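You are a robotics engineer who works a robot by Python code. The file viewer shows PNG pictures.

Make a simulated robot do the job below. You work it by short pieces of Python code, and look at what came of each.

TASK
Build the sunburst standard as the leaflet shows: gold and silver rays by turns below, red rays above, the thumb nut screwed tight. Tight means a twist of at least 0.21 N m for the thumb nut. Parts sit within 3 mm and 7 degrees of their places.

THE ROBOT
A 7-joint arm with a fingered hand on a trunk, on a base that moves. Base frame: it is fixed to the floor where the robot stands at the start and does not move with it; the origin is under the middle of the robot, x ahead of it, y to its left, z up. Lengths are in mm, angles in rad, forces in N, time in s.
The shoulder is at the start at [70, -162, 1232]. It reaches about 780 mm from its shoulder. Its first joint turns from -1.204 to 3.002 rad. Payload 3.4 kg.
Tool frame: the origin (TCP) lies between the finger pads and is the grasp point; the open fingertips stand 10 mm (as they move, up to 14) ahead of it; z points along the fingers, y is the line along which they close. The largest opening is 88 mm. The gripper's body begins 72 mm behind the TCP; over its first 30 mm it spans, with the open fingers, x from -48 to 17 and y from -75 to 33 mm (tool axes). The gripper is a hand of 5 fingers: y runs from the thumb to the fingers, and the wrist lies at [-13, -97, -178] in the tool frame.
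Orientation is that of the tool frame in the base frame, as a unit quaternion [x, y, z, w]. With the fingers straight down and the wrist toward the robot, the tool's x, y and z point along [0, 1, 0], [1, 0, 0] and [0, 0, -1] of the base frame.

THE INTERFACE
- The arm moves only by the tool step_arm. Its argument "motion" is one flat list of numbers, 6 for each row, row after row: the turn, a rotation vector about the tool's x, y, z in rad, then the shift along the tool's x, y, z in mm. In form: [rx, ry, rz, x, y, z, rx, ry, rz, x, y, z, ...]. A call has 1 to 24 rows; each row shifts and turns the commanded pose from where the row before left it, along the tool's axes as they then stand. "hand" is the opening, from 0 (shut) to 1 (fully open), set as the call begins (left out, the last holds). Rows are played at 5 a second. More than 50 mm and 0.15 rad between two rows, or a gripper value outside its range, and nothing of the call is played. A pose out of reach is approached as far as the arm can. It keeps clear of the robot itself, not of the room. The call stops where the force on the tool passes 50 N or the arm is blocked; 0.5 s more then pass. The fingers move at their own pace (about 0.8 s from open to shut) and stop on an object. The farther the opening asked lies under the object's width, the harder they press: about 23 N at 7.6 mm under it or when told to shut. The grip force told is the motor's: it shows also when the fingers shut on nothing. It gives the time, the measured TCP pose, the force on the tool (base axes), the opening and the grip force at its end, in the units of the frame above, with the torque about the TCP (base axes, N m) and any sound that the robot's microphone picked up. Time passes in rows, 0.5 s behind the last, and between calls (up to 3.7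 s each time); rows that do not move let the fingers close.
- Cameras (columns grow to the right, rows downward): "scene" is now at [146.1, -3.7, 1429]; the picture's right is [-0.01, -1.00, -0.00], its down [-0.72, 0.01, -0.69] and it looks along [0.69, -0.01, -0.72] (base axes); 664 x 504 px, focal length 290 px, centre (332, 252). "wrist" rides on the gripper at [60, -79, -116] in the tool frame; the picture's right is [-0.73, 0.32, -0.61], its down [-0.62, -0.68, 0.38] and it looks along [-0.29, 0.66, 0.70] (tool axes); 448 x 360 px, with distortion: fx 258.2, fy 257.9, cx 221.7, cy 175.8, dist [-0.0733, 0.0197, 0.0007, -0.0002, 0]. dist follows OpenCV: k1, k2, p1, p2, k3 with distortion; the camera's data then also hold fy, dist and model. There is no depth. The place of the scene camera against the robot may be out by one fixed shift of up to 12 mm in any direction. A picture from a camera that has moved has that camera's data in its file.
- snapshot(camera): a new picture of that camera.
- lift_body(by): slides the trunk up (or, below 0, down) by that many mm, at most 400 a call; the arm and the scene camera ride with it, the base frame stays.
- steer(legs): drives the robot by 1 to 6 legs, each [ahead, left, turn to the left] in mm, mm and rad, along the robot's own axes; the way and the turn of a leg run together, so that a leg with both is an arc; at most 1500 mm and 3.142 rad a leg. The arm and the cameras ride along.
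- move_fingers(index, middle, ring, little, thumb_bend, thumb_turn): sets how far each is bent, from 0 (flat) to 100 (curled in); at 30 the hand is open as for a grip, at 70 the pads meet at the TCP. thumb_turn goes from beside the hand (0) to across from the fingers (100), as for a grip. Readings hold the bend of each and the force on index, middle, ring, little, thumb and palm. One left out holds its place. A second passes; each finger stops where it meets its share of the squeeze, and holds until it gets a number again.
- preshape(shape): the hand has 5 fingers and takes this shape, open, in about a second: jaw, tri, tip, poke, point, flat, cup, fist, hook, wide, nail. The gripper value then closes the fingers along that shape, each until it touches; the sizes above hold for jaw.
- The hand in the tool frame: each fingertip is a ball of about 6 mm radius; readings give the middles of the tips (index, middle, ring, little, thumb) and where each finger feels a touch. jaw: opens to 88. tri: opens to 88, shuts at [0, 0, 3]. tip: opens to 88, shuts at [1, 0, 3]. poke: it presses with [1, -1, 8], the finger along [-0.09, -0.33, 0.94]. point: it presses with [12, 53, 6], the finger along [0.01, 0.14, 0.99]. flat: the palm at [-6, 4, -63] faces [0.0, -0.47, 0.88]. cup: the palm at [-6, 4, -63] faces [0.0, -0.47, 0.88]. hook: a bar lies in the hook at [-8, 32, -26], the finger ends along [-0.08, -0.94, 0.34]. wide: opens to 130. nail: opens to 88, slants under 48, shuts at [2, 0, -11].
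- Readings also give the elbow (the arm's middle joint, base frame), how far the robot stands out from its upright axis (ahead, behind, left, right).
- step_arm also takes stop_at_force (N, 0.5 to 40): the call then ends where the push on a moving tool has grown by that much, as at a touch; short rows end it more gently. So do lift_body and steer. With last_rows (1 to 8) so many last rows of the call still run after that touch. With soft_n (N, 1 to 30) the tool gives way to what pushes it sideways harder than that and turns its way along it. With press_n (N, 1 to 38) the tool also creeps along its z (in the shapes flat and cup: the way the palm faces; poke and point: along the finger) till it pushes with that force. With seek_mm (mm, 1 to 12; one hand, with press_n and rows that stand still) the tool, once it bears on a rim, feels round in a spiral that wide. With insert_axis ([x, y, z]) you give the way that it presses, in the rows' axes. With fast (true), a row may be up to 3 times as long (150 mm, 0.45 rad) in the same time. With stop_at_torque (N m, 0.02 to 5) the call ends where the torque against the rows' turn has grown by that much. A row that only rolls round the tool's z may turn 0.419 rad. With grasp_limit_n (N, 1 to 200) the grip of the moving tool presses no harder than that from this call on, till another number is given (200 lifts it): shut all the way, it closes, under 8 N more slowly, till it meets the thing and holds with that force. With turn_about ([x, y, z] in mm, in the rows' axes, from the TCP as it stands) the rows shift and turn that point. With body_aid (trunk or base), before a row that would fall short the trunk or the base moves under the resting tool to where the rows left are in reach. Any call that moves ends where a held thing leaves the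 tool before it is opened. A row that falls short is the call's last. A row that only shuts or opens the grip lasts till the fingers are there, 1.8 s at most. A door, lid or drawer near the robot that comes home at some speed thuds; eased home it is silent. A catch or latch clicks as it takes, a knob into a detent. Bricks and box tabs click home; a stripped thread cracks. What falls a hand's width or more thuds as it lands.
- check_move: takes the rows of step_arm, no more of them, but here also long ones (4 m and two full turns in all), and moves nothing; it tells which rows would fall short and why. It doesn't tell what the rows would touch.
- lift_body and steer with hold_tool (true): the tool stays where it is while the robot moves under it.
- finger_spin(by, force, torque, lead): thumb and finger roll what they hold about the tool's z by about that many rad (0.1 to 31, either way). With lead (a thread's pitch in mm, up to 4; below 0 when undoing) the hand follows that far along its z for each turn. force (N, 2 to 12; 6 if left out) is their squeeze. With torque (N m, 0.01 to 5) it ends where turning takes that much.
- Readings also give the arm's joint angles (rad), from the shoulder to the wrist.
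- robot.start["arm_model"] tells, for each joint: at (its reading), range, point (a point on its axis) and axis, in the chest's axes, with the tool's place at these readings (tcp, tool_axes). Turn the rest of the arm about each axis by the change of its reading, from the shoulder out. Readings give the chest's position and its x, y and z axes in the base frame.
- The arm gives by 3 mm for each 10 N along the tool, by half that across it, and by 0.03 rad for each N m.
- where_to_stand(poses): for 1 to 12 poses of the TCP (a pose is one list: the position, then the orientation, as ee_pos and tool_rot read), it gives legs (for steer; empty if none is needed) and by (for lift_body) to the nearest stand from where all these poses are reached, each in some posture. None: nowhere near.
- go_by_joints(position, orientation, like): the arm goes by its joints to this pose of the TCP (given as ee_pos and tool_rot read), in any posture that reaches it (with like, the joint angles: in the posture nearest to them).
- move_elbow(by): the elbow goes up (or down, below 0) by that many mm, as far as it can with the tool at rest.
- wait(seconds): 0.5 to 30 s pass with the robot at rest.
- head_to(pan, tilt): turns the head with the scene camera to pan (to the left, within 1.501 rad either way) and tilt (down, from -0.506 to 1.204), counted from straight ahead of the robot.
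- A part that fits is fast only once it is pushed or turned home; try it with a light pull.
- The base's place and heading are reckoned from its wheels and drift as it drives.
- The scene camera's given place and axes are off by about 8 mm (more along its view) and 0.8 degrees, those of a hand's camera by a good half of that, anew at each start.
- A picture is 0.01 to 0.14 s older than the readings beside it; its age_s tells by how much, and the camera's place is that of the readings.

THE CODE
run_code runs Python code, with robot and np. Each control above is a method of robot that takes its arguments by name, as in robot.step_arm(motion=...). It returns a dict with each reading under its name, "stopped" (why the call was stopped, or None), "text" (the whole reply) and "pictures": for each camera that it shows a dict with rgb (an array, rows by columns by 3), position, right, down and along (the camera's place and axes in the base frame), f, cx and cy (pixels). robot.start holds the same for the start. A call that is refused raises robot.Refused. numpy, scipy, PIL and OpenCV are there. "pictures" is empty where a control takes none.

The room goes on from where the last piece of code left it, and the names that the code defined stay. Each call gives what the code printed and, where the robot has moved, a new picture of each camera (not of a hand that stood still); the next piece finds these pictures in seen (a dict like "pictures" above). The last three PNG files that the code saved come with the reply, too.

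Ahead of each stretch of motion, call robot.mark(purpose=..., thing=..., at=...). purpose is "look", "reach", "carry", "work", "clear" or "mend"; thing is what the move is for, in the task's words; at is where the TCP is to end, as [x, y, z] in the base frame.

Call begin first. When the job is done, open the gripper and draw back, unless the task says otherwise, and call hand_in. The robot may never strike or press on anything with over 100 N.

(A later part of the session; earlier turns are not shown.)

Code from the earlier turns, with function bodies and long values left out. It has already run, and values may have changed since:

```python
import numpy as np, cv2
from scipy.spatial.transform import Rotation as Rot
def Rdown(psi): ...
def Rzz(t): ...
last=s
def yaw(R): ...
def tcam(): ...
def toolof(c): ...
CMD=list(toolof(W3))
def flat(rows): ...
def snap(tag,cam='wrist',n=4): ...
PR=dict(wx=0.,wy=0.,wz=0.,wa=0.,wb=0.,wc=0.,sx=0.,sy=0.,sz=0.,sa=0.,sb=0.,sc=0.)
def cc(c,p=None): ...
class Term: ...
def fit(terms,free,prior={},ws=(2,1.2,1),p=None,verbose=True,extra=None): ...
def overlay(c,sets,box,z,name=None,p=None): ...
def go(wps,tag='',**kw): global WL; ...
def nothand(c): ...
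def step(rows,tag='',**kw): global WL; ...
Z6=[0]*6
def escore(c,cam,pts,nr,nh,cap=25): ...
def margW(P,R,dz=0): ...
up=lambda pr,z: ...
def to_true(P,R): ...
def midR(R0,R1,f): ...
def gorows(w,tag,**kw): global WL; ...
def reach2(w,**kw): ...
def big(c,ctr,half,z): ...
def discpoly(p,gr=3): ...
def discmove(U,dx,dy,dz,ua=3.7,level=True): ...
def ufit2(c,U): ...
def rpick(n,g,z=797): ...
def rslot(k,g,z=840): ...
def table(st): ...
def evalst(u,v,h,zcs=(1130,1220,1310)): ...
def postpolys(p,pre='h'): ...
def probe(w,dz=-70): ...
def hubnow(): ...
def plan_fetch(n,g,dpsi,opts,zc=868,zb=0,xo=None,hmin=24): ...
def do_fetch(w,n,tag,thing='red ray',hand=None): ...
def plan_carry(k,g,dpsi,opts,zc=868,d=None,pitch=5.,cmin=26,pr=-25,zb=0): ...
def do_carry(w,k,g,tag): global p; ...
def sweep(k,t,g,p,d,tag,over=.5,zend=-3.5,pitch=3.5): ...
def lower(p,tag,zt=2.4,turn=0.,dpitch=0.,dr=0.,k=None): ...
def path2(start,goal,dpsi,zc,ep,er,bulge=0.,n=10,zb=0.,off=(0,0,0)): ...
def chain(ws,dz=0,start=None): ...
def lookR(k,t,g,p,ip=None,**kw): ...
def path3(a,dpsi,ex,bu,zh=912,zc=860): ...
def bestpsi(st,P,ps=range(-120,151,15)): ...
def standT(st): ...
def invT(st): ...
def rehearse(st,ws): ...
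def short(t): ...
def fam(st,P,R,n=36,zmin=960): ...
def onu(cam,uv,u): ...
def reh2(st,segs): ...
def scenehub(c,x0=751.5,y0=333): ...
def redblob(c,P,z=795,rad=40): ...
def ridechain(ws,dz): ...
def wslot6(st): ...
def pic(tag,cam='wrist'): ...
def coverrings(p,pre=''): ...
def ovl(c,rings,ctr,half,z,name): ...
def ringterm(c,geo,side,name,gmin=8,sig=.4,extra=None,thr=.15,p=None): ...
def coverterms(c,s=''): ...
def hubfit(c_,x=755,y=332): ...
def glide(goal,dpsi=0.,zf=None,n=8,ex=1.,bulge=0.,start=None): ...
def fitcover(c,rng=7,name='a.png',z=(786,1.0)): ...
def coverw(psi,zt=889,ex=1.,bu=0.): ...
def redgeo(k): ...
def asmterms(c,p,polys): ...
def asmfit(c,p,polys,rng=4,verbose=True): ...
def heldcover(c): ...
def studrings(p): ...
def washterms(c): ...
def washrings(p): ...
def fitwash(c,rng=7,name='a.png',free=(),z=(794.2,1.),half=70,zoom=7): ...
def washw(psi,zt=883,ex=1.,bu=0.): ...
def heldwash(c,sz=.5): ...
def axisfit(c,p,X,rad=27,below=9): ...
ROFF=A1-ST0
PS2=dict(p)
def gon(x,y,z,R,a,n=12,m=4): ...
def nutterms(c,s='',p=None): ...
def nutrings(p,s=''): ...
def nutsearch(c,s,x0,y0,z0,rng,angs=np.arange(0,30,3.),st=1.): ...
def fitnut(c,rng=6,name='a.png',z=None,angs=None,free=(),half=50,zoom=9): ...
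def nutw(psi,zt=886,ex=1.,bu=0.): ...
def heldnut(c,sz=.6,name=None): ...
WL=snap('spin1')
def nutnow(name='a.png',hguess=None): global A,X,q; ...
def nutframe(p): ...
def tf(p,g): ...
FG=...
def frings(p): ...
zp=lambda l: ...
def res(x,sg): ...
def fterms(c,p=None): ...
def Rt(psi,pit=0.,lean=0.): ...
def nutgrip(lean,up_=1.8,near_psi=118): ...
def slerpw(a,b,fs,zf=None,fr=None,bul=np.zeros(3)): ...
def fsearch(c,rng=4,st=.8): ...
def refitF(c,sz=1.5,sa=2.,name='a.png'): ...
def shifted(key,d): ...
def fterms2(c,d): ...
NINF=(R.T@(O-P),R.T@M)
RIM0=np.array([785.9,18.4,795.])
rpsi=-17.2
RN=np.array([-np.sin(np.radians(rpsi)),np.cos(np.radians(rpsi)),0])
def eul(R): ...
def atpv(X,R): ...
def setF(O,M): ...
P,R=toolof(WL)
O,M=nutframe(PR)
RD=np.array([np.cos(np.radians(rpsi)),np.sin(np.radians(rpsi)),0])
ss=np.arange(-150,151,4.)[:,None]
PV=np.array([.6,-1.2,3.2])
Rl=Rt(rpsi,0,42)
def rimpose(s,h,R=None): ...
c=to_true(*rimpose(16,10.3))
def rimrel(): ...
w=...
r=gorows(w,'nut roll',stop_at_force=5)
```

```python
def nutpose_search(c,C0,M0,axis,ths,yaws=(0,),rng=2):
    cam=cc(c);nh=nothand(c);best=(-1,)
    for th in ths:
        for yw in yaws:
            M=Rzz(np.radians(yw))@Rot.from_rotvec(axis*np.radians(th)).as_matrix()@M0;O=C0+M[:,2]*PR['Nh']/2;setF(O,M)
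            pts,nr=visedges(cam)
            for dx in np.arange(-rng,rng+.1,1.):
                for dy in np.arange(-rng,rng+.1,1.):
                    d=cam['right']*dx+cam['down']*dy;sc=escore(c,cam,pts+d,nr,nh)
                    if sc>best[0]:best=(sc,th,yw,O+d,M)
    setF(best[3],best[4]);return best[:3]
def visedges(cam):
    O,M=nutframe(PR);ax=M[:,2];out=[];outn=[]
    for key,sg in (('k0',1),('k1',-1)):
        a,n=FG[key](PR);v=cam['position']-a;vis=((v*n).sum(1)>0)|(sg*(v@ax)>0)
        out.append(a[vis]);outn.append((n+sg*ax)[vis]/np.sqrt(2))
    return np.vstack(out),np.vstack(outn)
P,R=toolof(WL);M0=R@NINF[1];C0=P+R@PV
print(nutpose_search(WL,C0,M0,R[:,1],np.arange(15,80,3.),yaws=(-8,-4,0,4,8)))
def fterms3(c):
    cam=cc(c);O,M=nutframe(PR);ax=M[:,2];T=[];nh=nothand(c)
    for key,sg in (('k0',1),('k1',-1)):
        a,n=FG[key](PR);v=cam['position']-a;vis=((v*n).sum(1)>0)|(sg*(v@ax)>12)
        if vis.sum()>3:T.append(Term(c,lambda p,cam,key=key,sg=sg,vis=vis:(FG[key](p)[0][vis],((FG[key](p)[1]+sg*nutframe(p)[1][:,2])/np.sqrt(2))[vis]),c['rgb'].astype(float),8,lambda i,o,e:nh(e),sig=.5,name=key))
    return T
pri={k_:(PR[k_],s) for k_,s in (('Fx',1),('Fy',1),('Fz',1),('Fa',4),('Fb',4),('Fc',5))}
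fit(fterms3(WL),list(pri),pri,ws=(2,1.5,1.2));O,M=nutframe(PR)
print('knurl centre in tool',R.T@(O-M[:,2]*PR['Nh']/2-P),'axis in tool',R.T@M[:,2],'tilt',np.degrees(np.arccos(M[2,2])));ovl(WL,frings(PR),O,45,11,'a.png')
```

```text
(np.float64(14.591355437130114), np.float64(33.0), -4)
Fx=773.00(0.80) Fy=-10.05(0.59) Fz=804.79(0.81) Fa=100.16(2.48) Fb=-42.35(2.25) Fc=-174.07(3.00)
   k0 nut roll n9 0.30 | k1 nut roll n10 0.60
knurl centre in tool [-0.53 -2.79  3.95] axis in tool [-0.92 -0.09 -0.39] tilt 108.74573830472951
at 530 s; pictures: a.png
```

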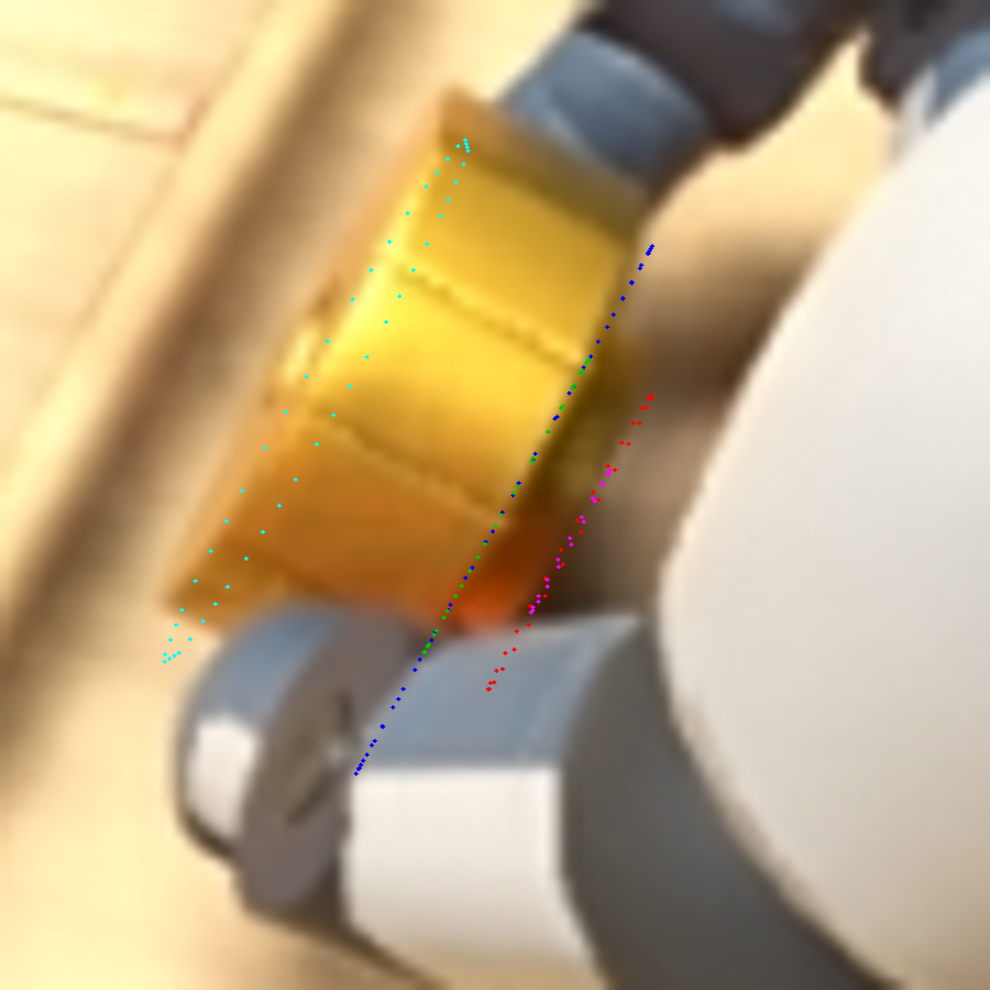

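```python
P,R=toolof(WL);dn=R.T@np.array([0,0,-1.]);sd=R.T@(-RN)
mv=lambda ds,dz:[0,0,0,*[float(v) for v in sd*ds+dn*dz]]
rows=[mv(1.5,2.5),mv(1.5,2.0),mv(.5,.8),Z6]+[mv(2,z) for z in (.2,.4,.7,.9,1.2,.7,.9,1.2)]+[mv(1,.8),Z6,Z6]
print(robot.check_move(motion=flat(rows))['text'].split('\n')[0])
r=step(rows,'nut lay',press_n=2.5,insert_axis=[float(v) for v in dn]);CMD[:]=toolof(WL);print(rimrel(),r.get('touch'),r.get('mean force'))
ovl(WL,[],toolof(WL)[0],55,9,'a.png')
```

```text
every row is in reach
t 532.8 stop None pos [772.3, -29.6, 797.3] psi_b -2.4 F [0.8, 0.7, 1.5] M [-0.01, -0.01, 0.01] w 24.5 ff 7.0 fingers [6.2, 0.0, 0.1, 0.0, 6.0, 0.0] 
  q [0.449, 1.349, -1.29, 1.948, -0.267, -0.829, 2.89] chest z 1173.9 
  true [770.47 -28.37 798.37] tips [-0.5, 18.1, 3.4] [-0.5, -20.0, 1.8]
(np.float64(-46.65146796310357), np.float64(1.3880370082707714)) [[0.0, 14.1, 3.8], None, None, None, [-0.7, -14.5, 1.6]] [0.33, 0.94, 1.76]
at 533 s; pictures: scene, wrist, a.png
```

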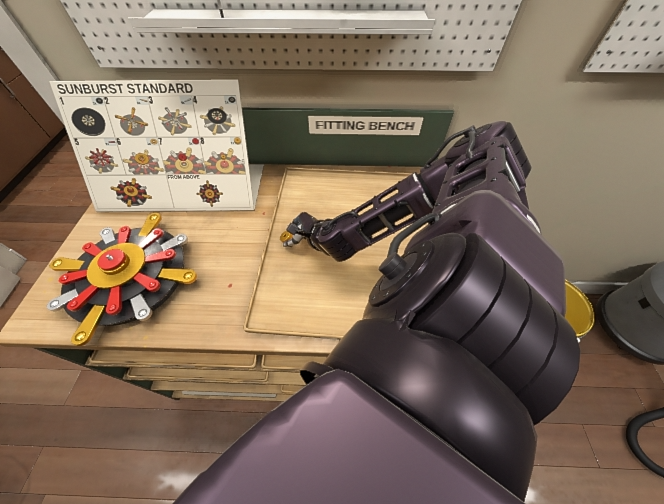

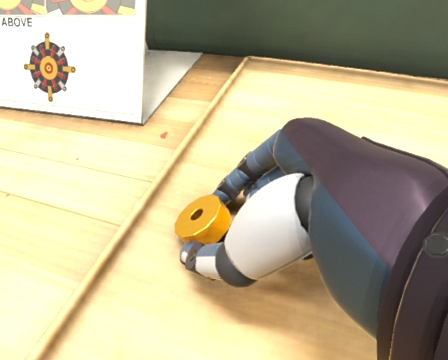

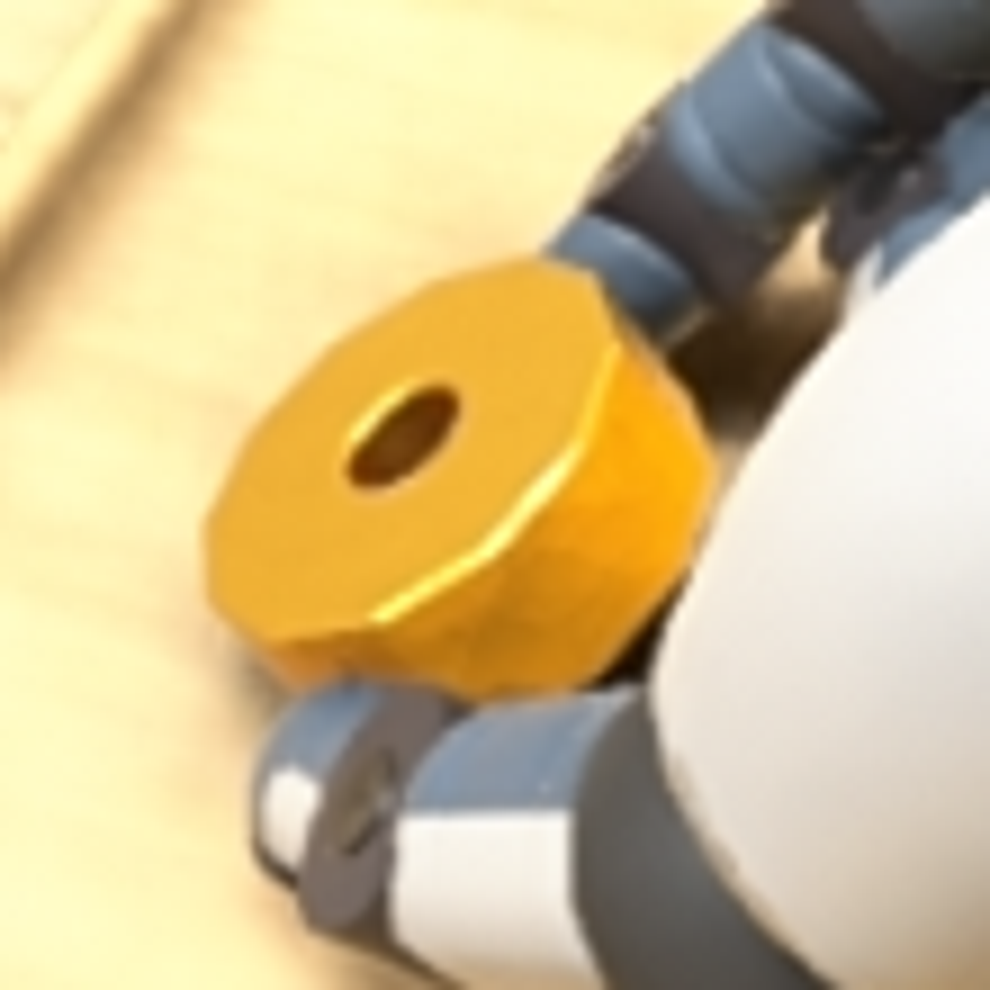

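```python
rows=[mv(2,.8),mv(2,1.),mv(1.5,1.),Z6]
r=step(rows,'nut lay2',press_n=3,insert_axis=[float(v) for v in dn]);CMD[:]=toolof(WL);print(rimrel(),r.get('touch'),r.get('mean force'))
P,R=toolof(WL);print(nutpose_search(WL,P+R@PV,R@NINF[1],R[:,1],np.arange(60,112,3.),yaws=(-6,-3,0,3,6),rng=3));O,M=nutframe(PR);print('tilt',np.degrees(np.arccos(M[2,2])))
ovl(WL,frings(PR)[:2],toolof(WL)[0],55,9,'a.png')
```

```text
t 533.9 stop None pos [768.7, -34.5, 796.0] psi_b -2.4 F [1.1, 1.6, 2.6] M [0.02, -0.01, 0.0] w 24.5 ff 7.3 fingers [7.2, 0.1, 0.0, 0.1, 5.9, 0.1] 
  q [0.433, 1.36, -1.29, 1.95, -0.29, -0.824, 2.913] chest z 1173.9 
  true [769.09 -32.05 796.77] tips [-0.5, 18.1, 3.4] [-0.5, -20.0, 1.8]
(np.float64(-50.569590021485794), np.float64(-0.20692189385397342)) [[0.6, 15.9, 5.3], None, None, None, [-0.1, -14.5, 1.8]] None
(np.float64(18.741909248791487), np.float64(87.0), 6)
tilt 162.24396149842897
at 534 s; pictures: scene, wrist, a.png
```

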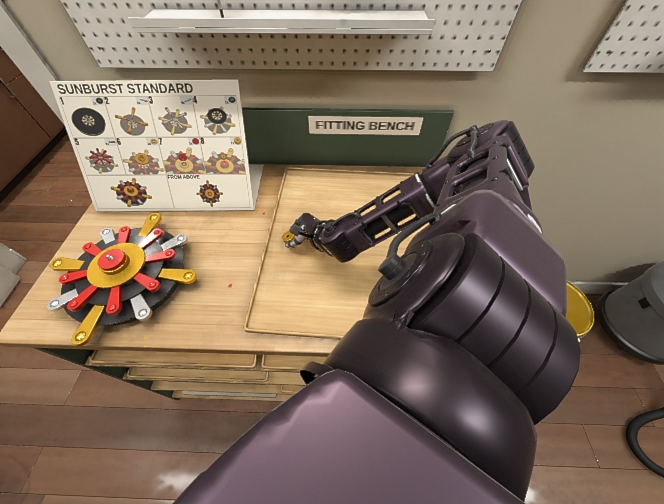

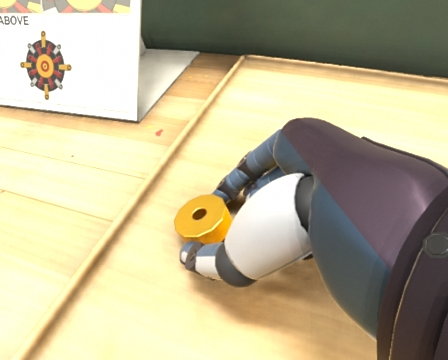

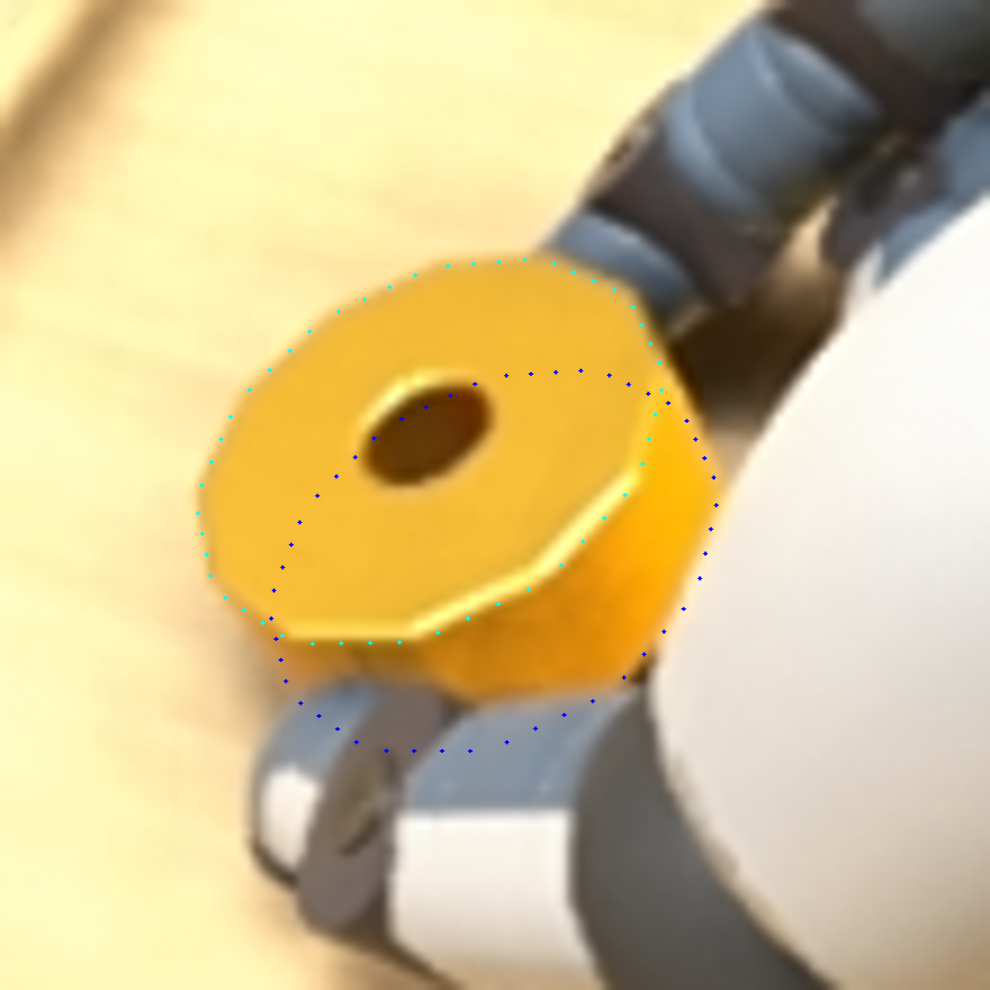

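```python
r=gorows([(CMD[0]+[0,0,z],CMD[1]) for z in (.3,.8,2.5)],'nut open',hand=43/88);print(r.get('touch'))
Cn=O-M[:,2]*PR['Nh']/2;PR.update(Nx=Cn[0]+RN[0]*-3,Ny=Cn[1]+RN[1]*-3,Nz=801.4,Nh=11.45,NR=16.0,Nb=4.5)
X=fitnut(WL,rng=5,z=(801.4,.7),angs=np.arange(0,30,3.));WT1=WL;print(X)
```

```text
t 536.1 stop None pos [770.1, -34.8, 796.3] psi_b -2.3 F [0.3, 0.4, 0.3] M [-0.01, -0.02, 0.03] w 37.0 ff 0.0 fingers [0.1, 0.0, 0.0, 0.0, 0.0, 0.0] 
  q [0.436, 1.361, -1.29, 1.953, -0.281, -0.826, 2.906] chest z 1173.9 
  true [768.66 -32.73 796.63] tips [-0.1, 25.4, 4.7] [-0.6, -25.3, 3.3]
  err [-0.43 -0.69 -2.63]
None
Nx=768.57(0.29) Ny=-34.03(0.09) Nz=801.19(0.42) Na=18.55(1.69)
   top nut open n15 0.40 | topn nut open n11 0.26 | bot nut open n3 1.04 | hole nut open n20 0.28
nut top in tool [ 2.09  0.28 -4.24] angle to tool 6.0
[768.57 -34.03 801.19]
at 536 s; pictures: scene, wrist, a.png
```

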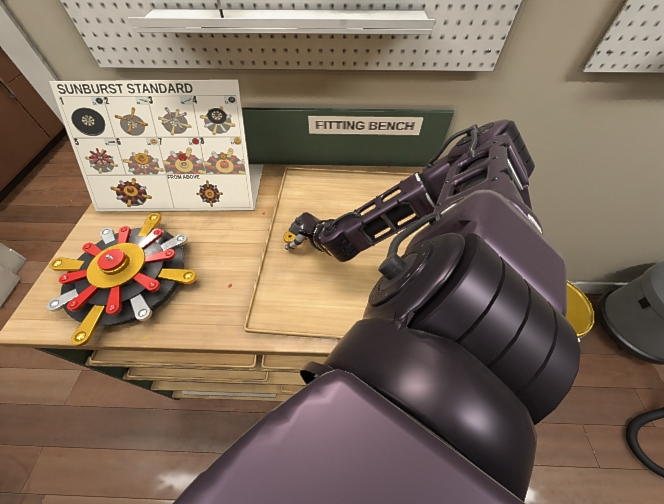

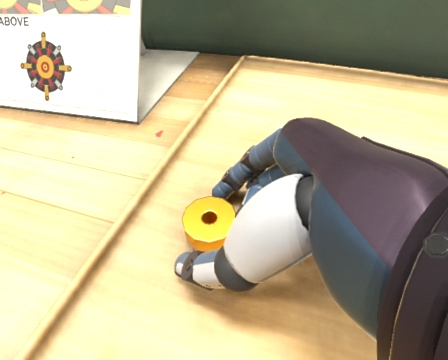

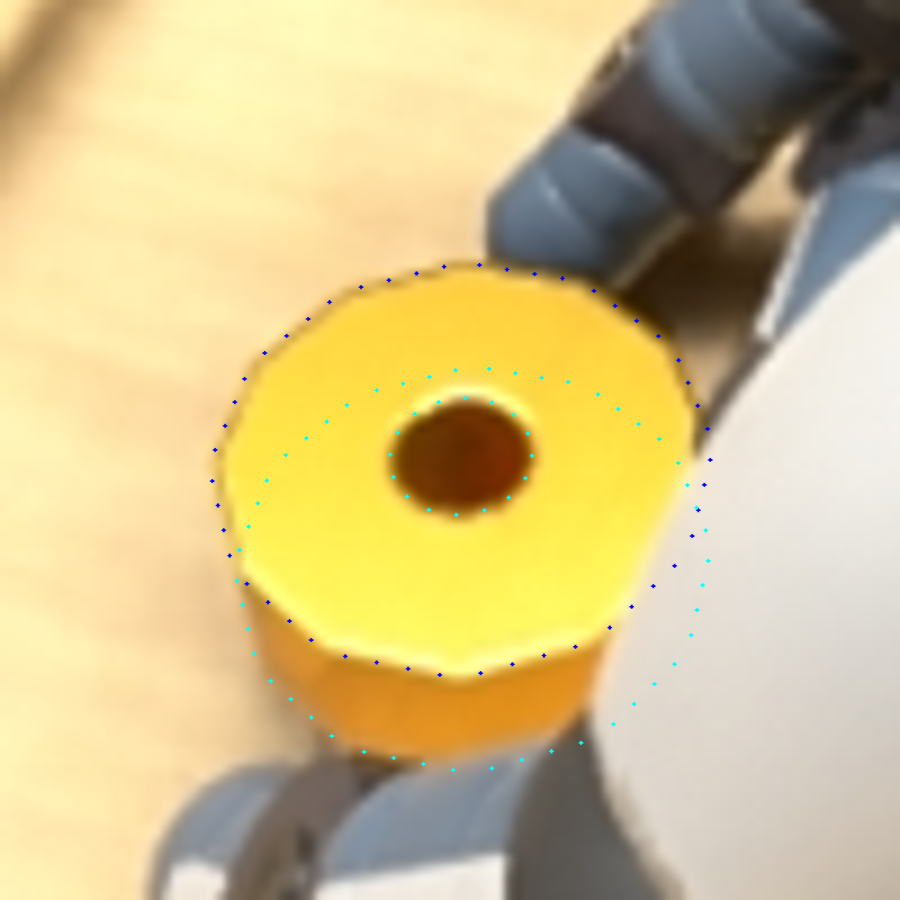

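```python
CMD[:]=toolof(WL);P,R=CMD;e0=np.array(eul(R));e1=np.array([48.5,0,0.]);X0=P+R@PV;X1=np.array([X[0],X[1],801.5]);w=[]
for f in np.linspace(0,1,11)[1:]:
    X_=X0+(X1-X0)*min(1,f*2);X_[2]=np.interp(f,[0,.2,.7,1],[X0[2],802,804,801.5]);w.append(atpv(X_,Rt(*(e0+(e1-e0)*f))))
robot.mark(purpose='mend',thing='thumb nut',at=[float(X[0]),float(X[1]),798.6])
r=gorows(w,'nut up',hand=48/88);print(r.get('touch'))
X=fitnut(WL,rng=5,z=(801.3,.7),angs=np.arange(12,25,3.));WT2=WL;print(X)
```

```text
t 538.7 stop None pos [771.6, -34.8, 804.7] psi_b 63.7 F [0.3, -0.6, -0.2] M [-0.01, 0.01, -0.03] w 47.2 ff 0.1 fingers [0.0, 0.1, 0.0, 0.1, 0.0, 0.0] 
  q [0.923, 1.405, -1.534, 1.833, 0.766, -0.461, 0.763] chest z 1173.9 
  true [771.9  -35.75 805.19] tips [-0.1, 29.7, 3.2] [0.3, -31.2, 3.0]
  err [ 2.08 -2.22  0.49]
None
Nx=772.35(0.28) Ny=-36.10(0.11) Nz=801.93(0.39) Na=17.26(1.72)
   top nut up n19 0.46 | topn nut up n14 0.54 | bot nut up n16 0.31 | hole nut up n20 0.57
nut top in tool [-0.56  0.03  3.26] angle to tool -1.3
[772.35 -36.1  801.93]
at 539 s; pictures: scene, wrist, a.png
```

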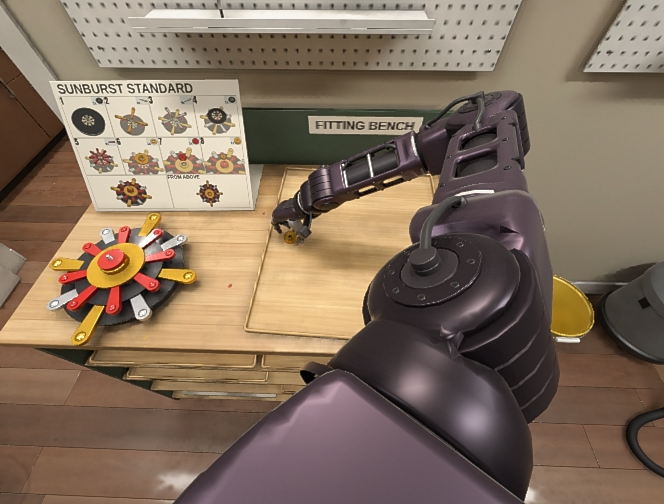

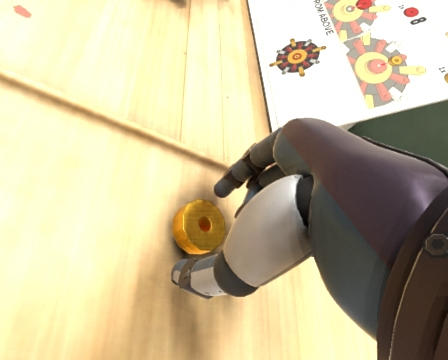

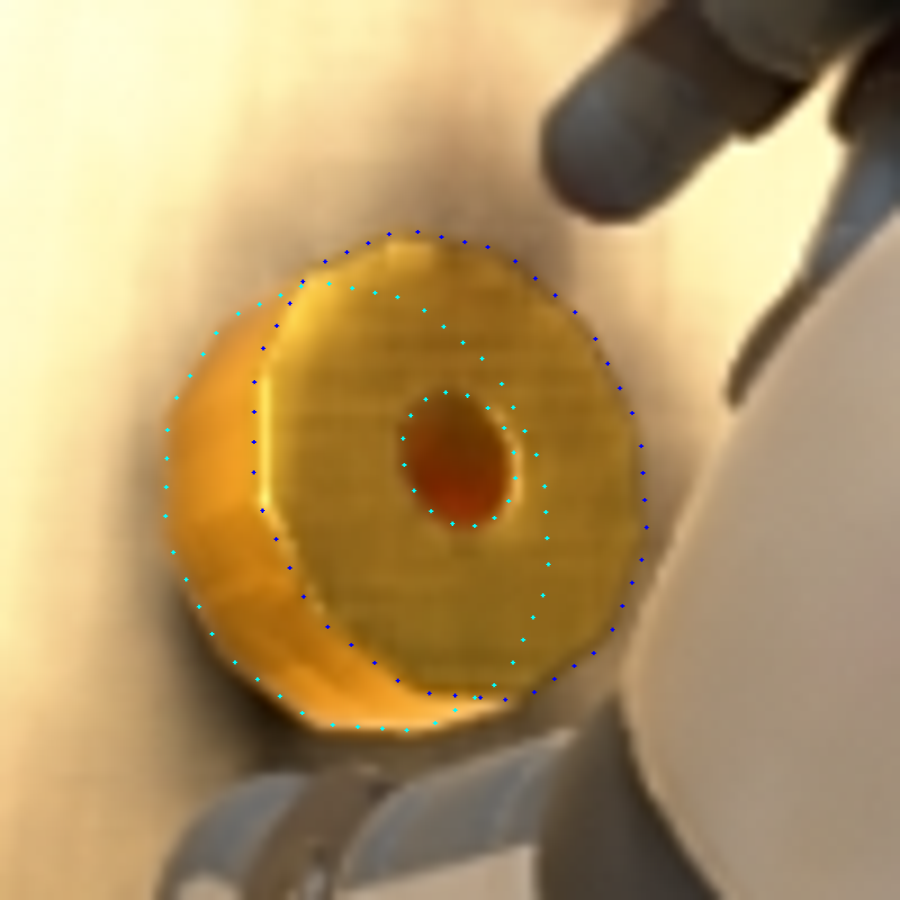

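```python
PR['NR']=16.08
Rg=Rdown(np.radians(PR['Na']+30));Pg=X-[0,0,3.2]-Rg@np.array([0.3,-1.,0]);c=to_true(Pg,Rg)
r=gorows([(CMD[0]+(c[0]-CMD[0])*np.array([1,1,.6]),c[1]),c],'nut down2');print(r.get('touch'))
X=fitnut(WL,rng=2.4,z=(X[2],1.),name=None);P,R=toolof(WL);e=R.T@(X-P)
if abs(e[0]-.3)<1.6 and abs(e[1]+1)<2.5 and -5<e[2]<-1:
    r=step([Z6]*5,'nut shut3',hand=0.,grasp_limit_n=8);print(r.get('touch'),last['fingertips'],r['bend'])
    X=fitnut(WL,rng=2.4,z=(X[2],1.));P,R=toolof(WL);NIN=R.T@(X-P);CMD[:]=P,R
```

```text
t 539.5 stop None pos [771.8, -35.2, 799.1] psi_b 62.6 F [0.1, 0.0, -0.5] M [0.01, -0.02, 0.02] w 47.2 ff 0.1 fingers [0.0, 0.0, 0.0, 0.0, 0.0, 0.1] 
  q [0.909, 1.389, -1.531, 1.817, 0.744, -0.469, 0.796] chest z 1173.9 
  true [772.53 -37.24 799.38] tips [-0.1, 29.7, 3.2] [0.3, -31.2, 3.0]
  err [ 1.36 -3.89  1.13]
None
Nx=772.09(0.33) Ny=-37.14(0.12) Nz=800.90(0.49) Na=17.87(1.64)
   top nut down2 n15 1.06 | topn nut down2 n13 0.24 | bot nut down2 n12 0.39 | hole nut down2 n20 0.43
nut top in tool [ 0.38 -0.23 -1.52] angle to tool 0.4
t 541.9 stop None pos [771.9, -35.1, 798.9] psi_b 62.6 F [-0.7, 0.0, -0.8] M [0.0, -0.01, 0.02] w 26.1 ff 8.5 fingers [6.8, 0.0, 0.0, 0.0, 6.7, 0.1] 
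  q [0.909, 1.388, -1.531, 1.815, 0.742, -0.469, 0.796] chest z 1173.9 
  true [772.64 -37.05 799.19] tips [0.1, 18.0, 2.9] [0.6, -20.1, 2.8]
[[1.0, 15.3, 2.9], None, None, None, [2.0, -15.6, 1.6]] [[0.1, 18.0, 2.9], [-6.9, -3.5, -47.6], [-20.7, -6.1, -54.4], [-30.8, -5.7, -58.8], [0.6, -20.1, 2.8]] [59.0, 100.0, 100.0, 100.0, 57.0, 100.0]
Nx=771.20(0.34) Ny=-36.06(0.14) Nz=801.08(0.50) Na=17.98(1.56)
   top nut shut3 n9 0.51 | topn nut shut3 n12 0.21 | bot nut shut3 n11 0.09 | hole nut shut3 n20 0.39
nut top in tool [ 1.72 -0.26 -1.9 ] angle to tool 0.5
at 542 s; pictures: scene, wrist, a.png
```

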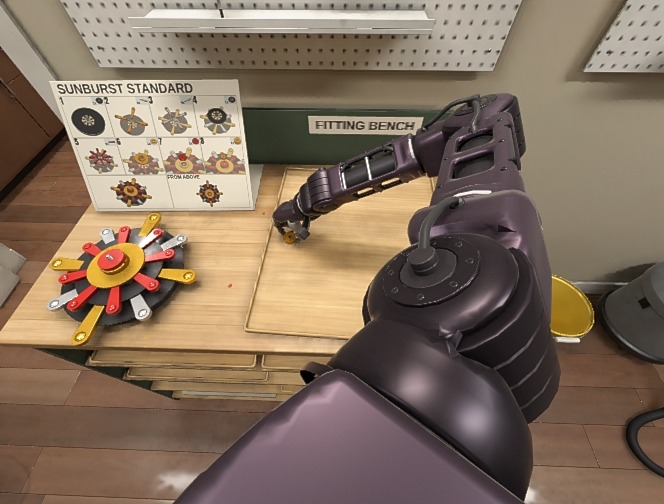

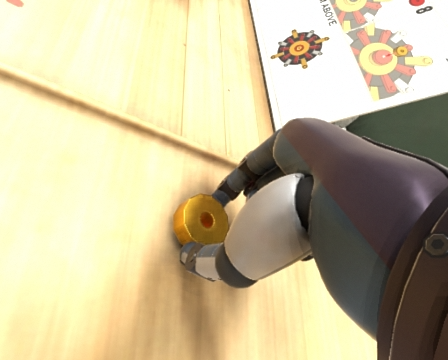

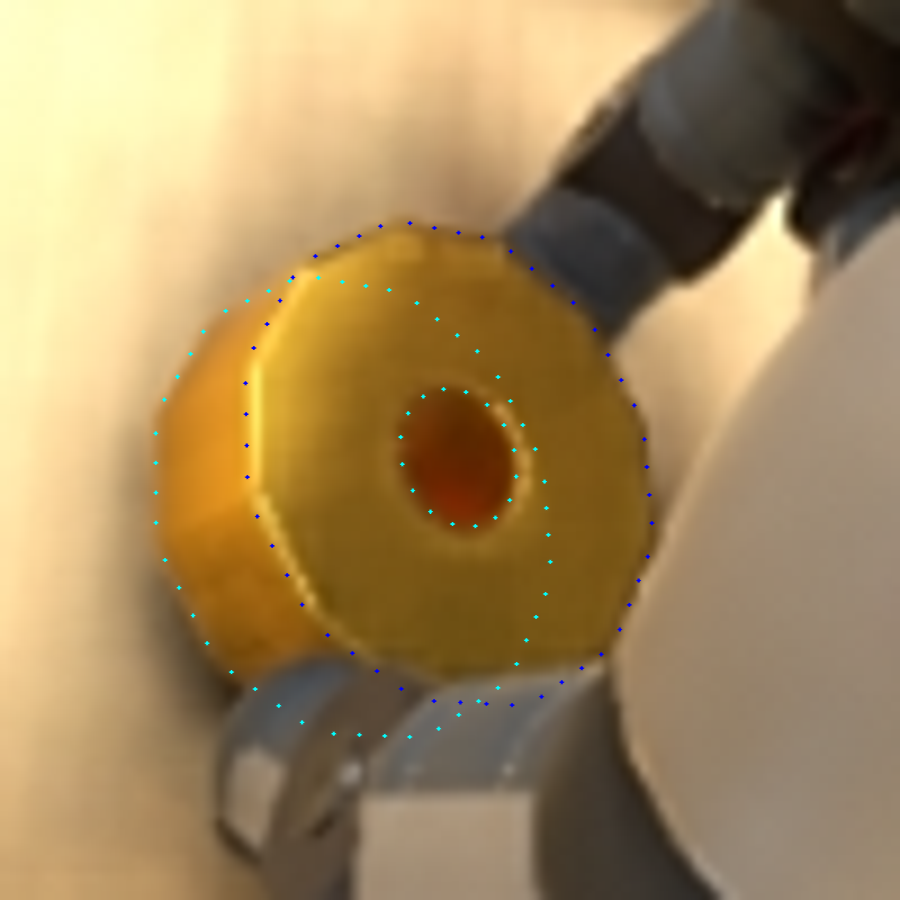

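```python
NIN=np.array([1.9,-.5,-2.25]);NT=15.45
def nutw2(psi,zt=889):
    Rg=Rdown(np.radians(psi));goal=(np.array([756.,332.6,zt])-Rg@(NIN*[1,1,0]),Rg)
    st=(CMD[0]+[0,0,26],CMD[1])
    return [(CMD[0]+[0,0,8],CMD[1]),st]+glide(goal,.6,zf=lambda f:np.interp(f,[0,.125,.55,.875,1],[826,845,886,894,zt]),start=st)
w=nutw2(82);t_=reach2(w+[up(w[-1],-24)]);print(t_,[round(float(margW(P,R,0)),2) for P,R in w])
if t_[1].startswith('every'):
    robot.mark(purpose='carry',thing='thumb nut',at=[756.,332.6,878.])
    r=go(w,'nut over2',vmax=44,wmax=.149,rnd=12);print(r.get('touch'),r.get('joints allow a turn about the tool\'s z of'))
    X=heldnut(WL,.3);p=dict(PS2);A1,A2,q=axisfit(WL,p,X,rad=19,below=15);A=(A1-ROFF+A2)/2;print('nut bottom - stud top',X-[0,0,NT]-A-[0,0,34.3])
    ovl(WL,nutrings(PR)+coverrings(q)[2:4]+studrings(p)[:1],X,55,9,'a.png')
```

```text
(11, 'every row is in reach') [0.69, 0.65, 0.65, 0.68, 0.74, 0.72, 0.76, 0.74, 0.76, 0.54]
t 545.3 stop None pos [759.5, 332.3, 889.2] psi_b 96.7 F [0.3, -0.2, -0.4] M [-0.01, -0.01, 0.04] w 25.3 ff 7.5 fingers [6.9, 0.1, 0.0, 0.0, 6.8, 0.0] 
  q [1.318, 0.374, -1.433, 0.908, 1.517, -0.822, -0.26] chest z 1172.9 
  true [762.07 332.82 888.85] err [ 4.11 -0.01 -0.15] rot mrad [ 9.17  0.68 -5.91] tips [-0.1, 16.8, 3.2] [0.6, -20.1, 2.8]
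[[1.8, 13.8, 3.5], None, None, None, [2.5, -16.1, 2.3]] [1.745, -0.349]
Nx=759.68(0.13) Ny=332.46(0.17) Nz=890.94(0.27) Na=-6.42(1.70)
   top nut over2 n6 0.49 | topn nut over2 n12 0.22 | bot nut over2 n11 0.30 | hole nut over2 n17 0.23
nut top in tool [ 2.31 -0.68 -2.09] angle to tool 1.9
hx=757.65(0.21) hy=333.02(0.29) hz=831.23(0.33) ha=3.77(0.15) ry0=-0.99(0.34) ry1=-2.09(0.80) ry2=1.11(0.31) ry3=-0.56(0.31) ry4=0.82(0.29) ry5=0.78(0.26) ry6=-0.23(0.34) ry7=-2.19(0.33)
Cx=756.87(0.06) Cy=333.61(0.06) Cz=831.90(0.13)
   top nut over2 n53 0.16 | topn nut over2 n35 0.31 | foot nut over2 n8 0.22
axis by rays [757.65 333.02 831.23] by cover [757.43 332.66 831.46]
nut bottom - stud top [ 2.19 -0.33  9.84]
at 545 s; pictures: scene, wrist, a.png
```

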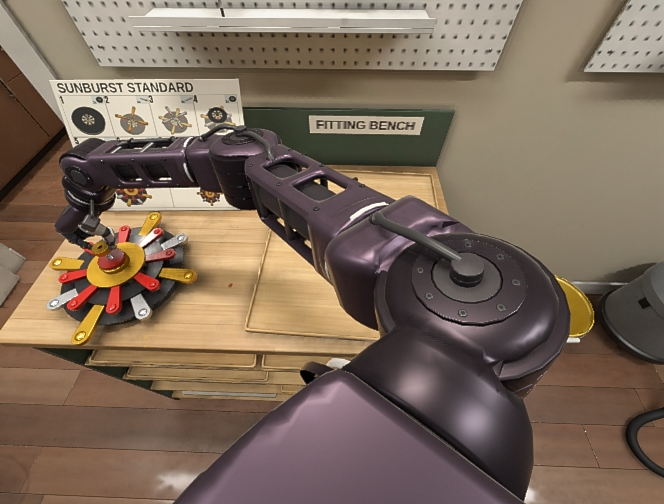

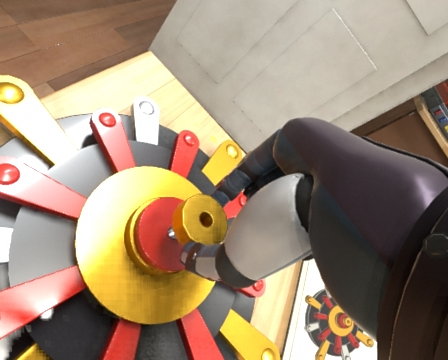

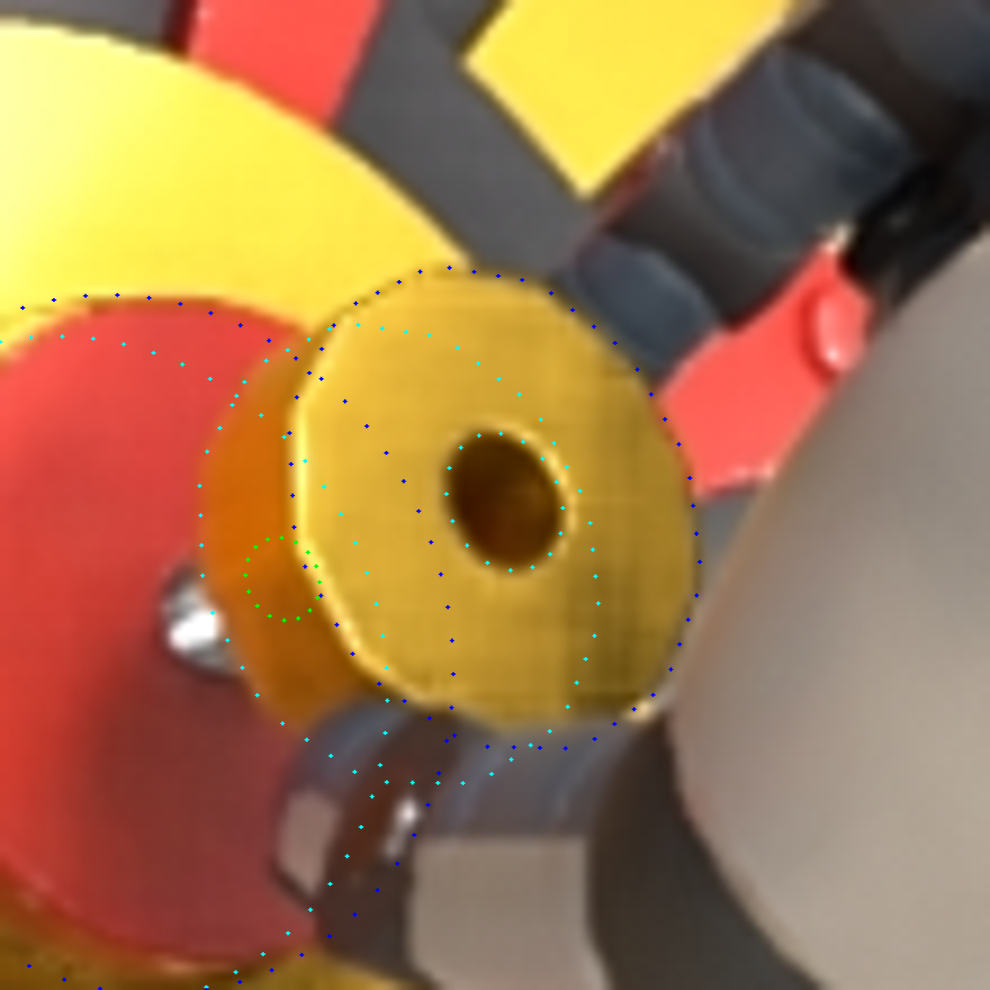

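```python
NIN=np.array([2.3,-.75,-2.2])
e=A+[0,0,34.3+1.5]-(X-[0,0,NT]);P,R=toolof(WL);Q=Rdown(yaw(R))@R.T
r=gorows([(CMD[0]+e*np.array([fx,fx,fz]),midR(CMD[1],Q@CMD[1],fx)) for fx,fz in ((.7,.45),(1,.85),(1,1))],'nut near2');print(r.get('touch'))
def nutrel(sz=.3,name='a.png'):
    global X,A,q
    X=heldnut(WL,sz);A1,A2,q=axisfit(WL,p,X,rad=19,below=15);A=(A1-ROFF+A2)/2;d=X-[0,0,NT]-A-[0,0,34.3];print('nut bottom - stud top',d)
    ovl(WL,nutrings(PR)+coverrings(q)[2:4]+studrings(p)[:1],X,55,9,name);return d
d=nutrel()
```

```text
t 546.2 stop None pos [759.0, 333.1, 882.2] psi_b 96.8 F [-0.5, -0.1, -0.2] M [0.0, 0.03, 0.0] w 25.3 ff 8.1 fingers [6.9, 0.0, 0.0, 0.0, 6.8, 0.0] 
  q [1.309, 0.36, -1.433, 0.887, 1.517, -0.822, -0.267] chest z 1172.9 
  true [760.08 334.04 882.98] tips [-0.1, 16.8, 3.2] [0.6, -20.1, 2.8]
  err [4.32 0.87 2.33]
[[0.6, 13.7, 3.1], None, None, None, [2.3, -15.9, 1.9]]
Nx=757.49(0.13) Ny=333.67(0.17) Nz=885.24(0.26) Na=21.99(1.82)
   top nut near2 n11 0.35 | topn nut near2 n8 0.35 | bot nut near2 n7 0.40 | hole nut near2 n18 0.12
nut top in tool [ 2.52 -0.74 -2.24] angle to tool 0.3
hx=757.29(0.17) hy=332.71(0.24) hz=832.75(0.26) ha=3.79(0.15) ry0=-0.62(0.34) ry1=-2.09(0.80) ry2=1.18(0.30) ry3=-0.76(0.28) ry4=0.53(0.26) ry5=0.65(0.25) ry6=-0.16(0.33) ry7=-1.95(0.32)
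Cx=756.77(0.06) Cy=333.86(0.06) Cz=832.71(0.12)
   top nut near2 n54 0.11 | topn nut near2 n35 0.31 | foot nut near2 n8 0.62
axis by rays [757.29 332.71 832.75] by cover [757.33 332.9  832.26]
nut bottom - stud top [0.22 0.91 2.98]
at 546 s; pictures: scene, wrist, a.png
```

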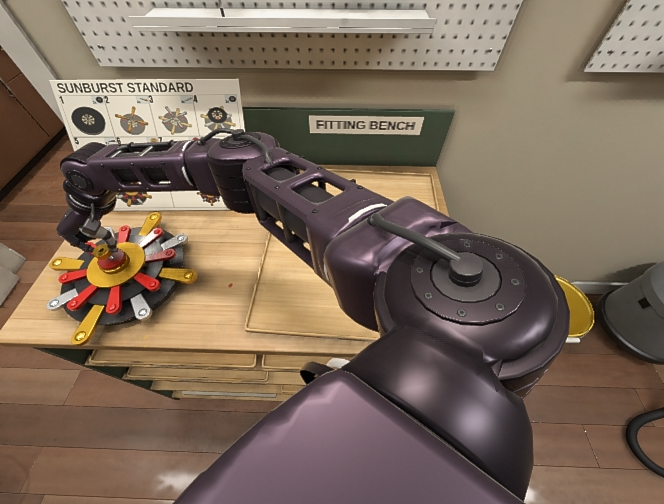

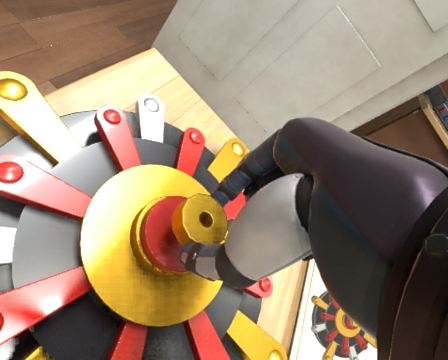

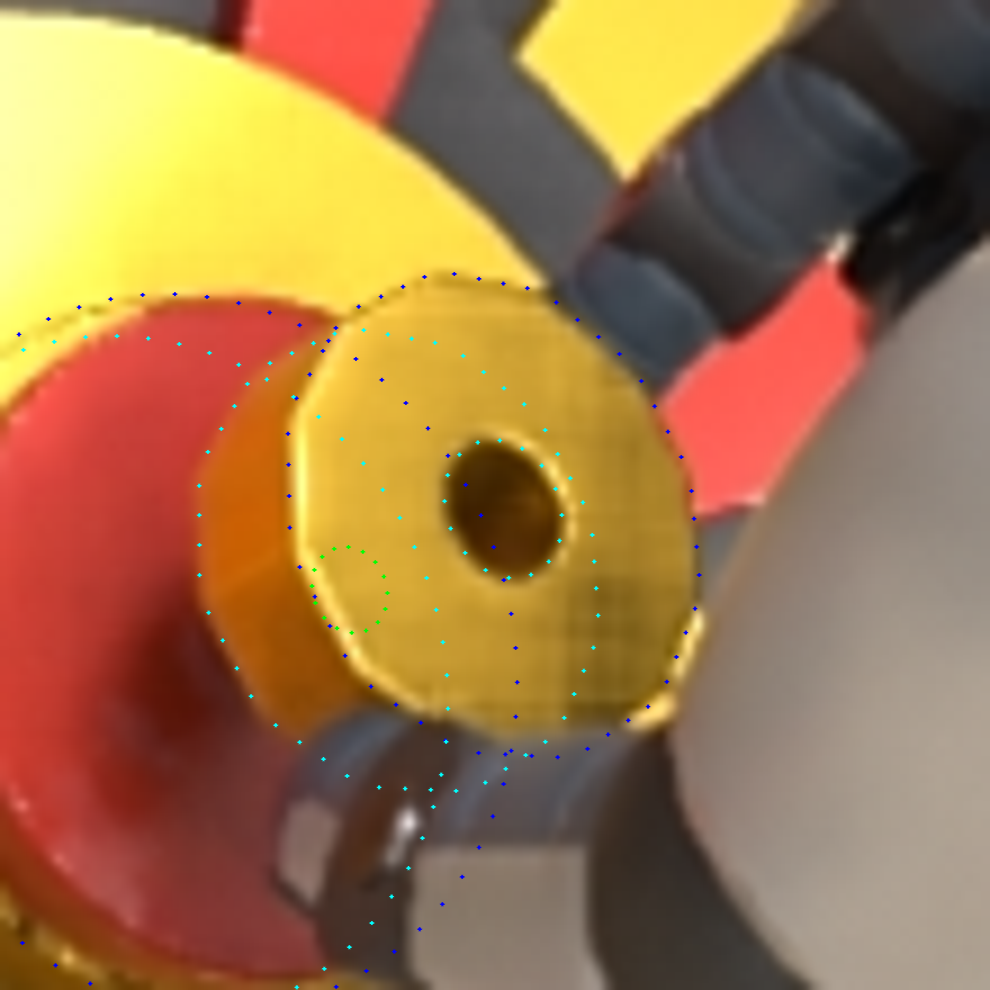

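```python
z0=toolof(WL)[0][2]
w=[(CMD[0]+[-d[0],-d[1],z],CMD[1]) for z in (-1.3,-2.8,-4.3,-5.8,-7.3,-8.8,-10.3,-11.8,-13.3,-14.8)]
r=gorows(w,'nut on2',stop_at_force=2.5);print(r.get('touch'),z0-toolof(WL)[0][2]);d=nutrel(.6)
```

```text
t 548.3 stop stopped in row 8: the force on the tool changed by as much as was asked; the commanded pose now lies on the row's line, as far along as the tool got pos [758.6, 334.5, 874.8] psi_b 96.9 F [0.2, 0.3, 1.1] M [-0.02, 0.04, 0.01] w 22.5 ff 8.0 fingers [6.7, 0.1, 0.0, 0.1, 7.0, 0.0] 
  q [1.293, 0.349, -1.428, 0.866, 1.517, -0.812, -0.286] chest z 1172.9 
  true [760.6  332.56 875.87] tips [-0.1, 16.8, 3.2] [-0.9, -19.3, 2.8]
  err [0. 0. 0.]
[[0.2, 14.3, 2.9], None, None, None, [0.7, -15.5, 2.8]] 7.115708179761441
Nx=758.02(0.21) Ny=331.53(0.24) Nz=878.10(0.41) Na=15.97(1.82)
   top nut on2 n9 0.30 | topn nut on2 n9 0.38 | bot nut on2 n9 0.32 | hole nut on2 n20 0.17
nut top in tool [ 2.41 -1.39 -2.23] angle to tool -5.6
hx=757.59(0.10) hy=331.19(0.19) hz=833.66(0.19) ha=3.71(0.15) ry0=-0.56(0.33) ry1=-2.09(0.80) ry2=1.14(0.28) ry3=-0.80(0.25) ry4=0.30(0.22) ry5=0.51(0.23) ry6=-0.23(0.32) ry7=-1.90(0.31)
Cx=757.15(0.06) Cy=332.55(0.06) Cz=833.47(0.11)
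   top nut on2 n55 0.10 | topn nut on2 n35 0.30 | foot nut on2 n9 0.31
axis by rays [757.59 331.19 833.66] by cover [757.7  331.6  833.02]
nut bottom - stud top [ 0.42  0.18 -4.99]
at 548 s; pictures: scene, wrist, a.png
```

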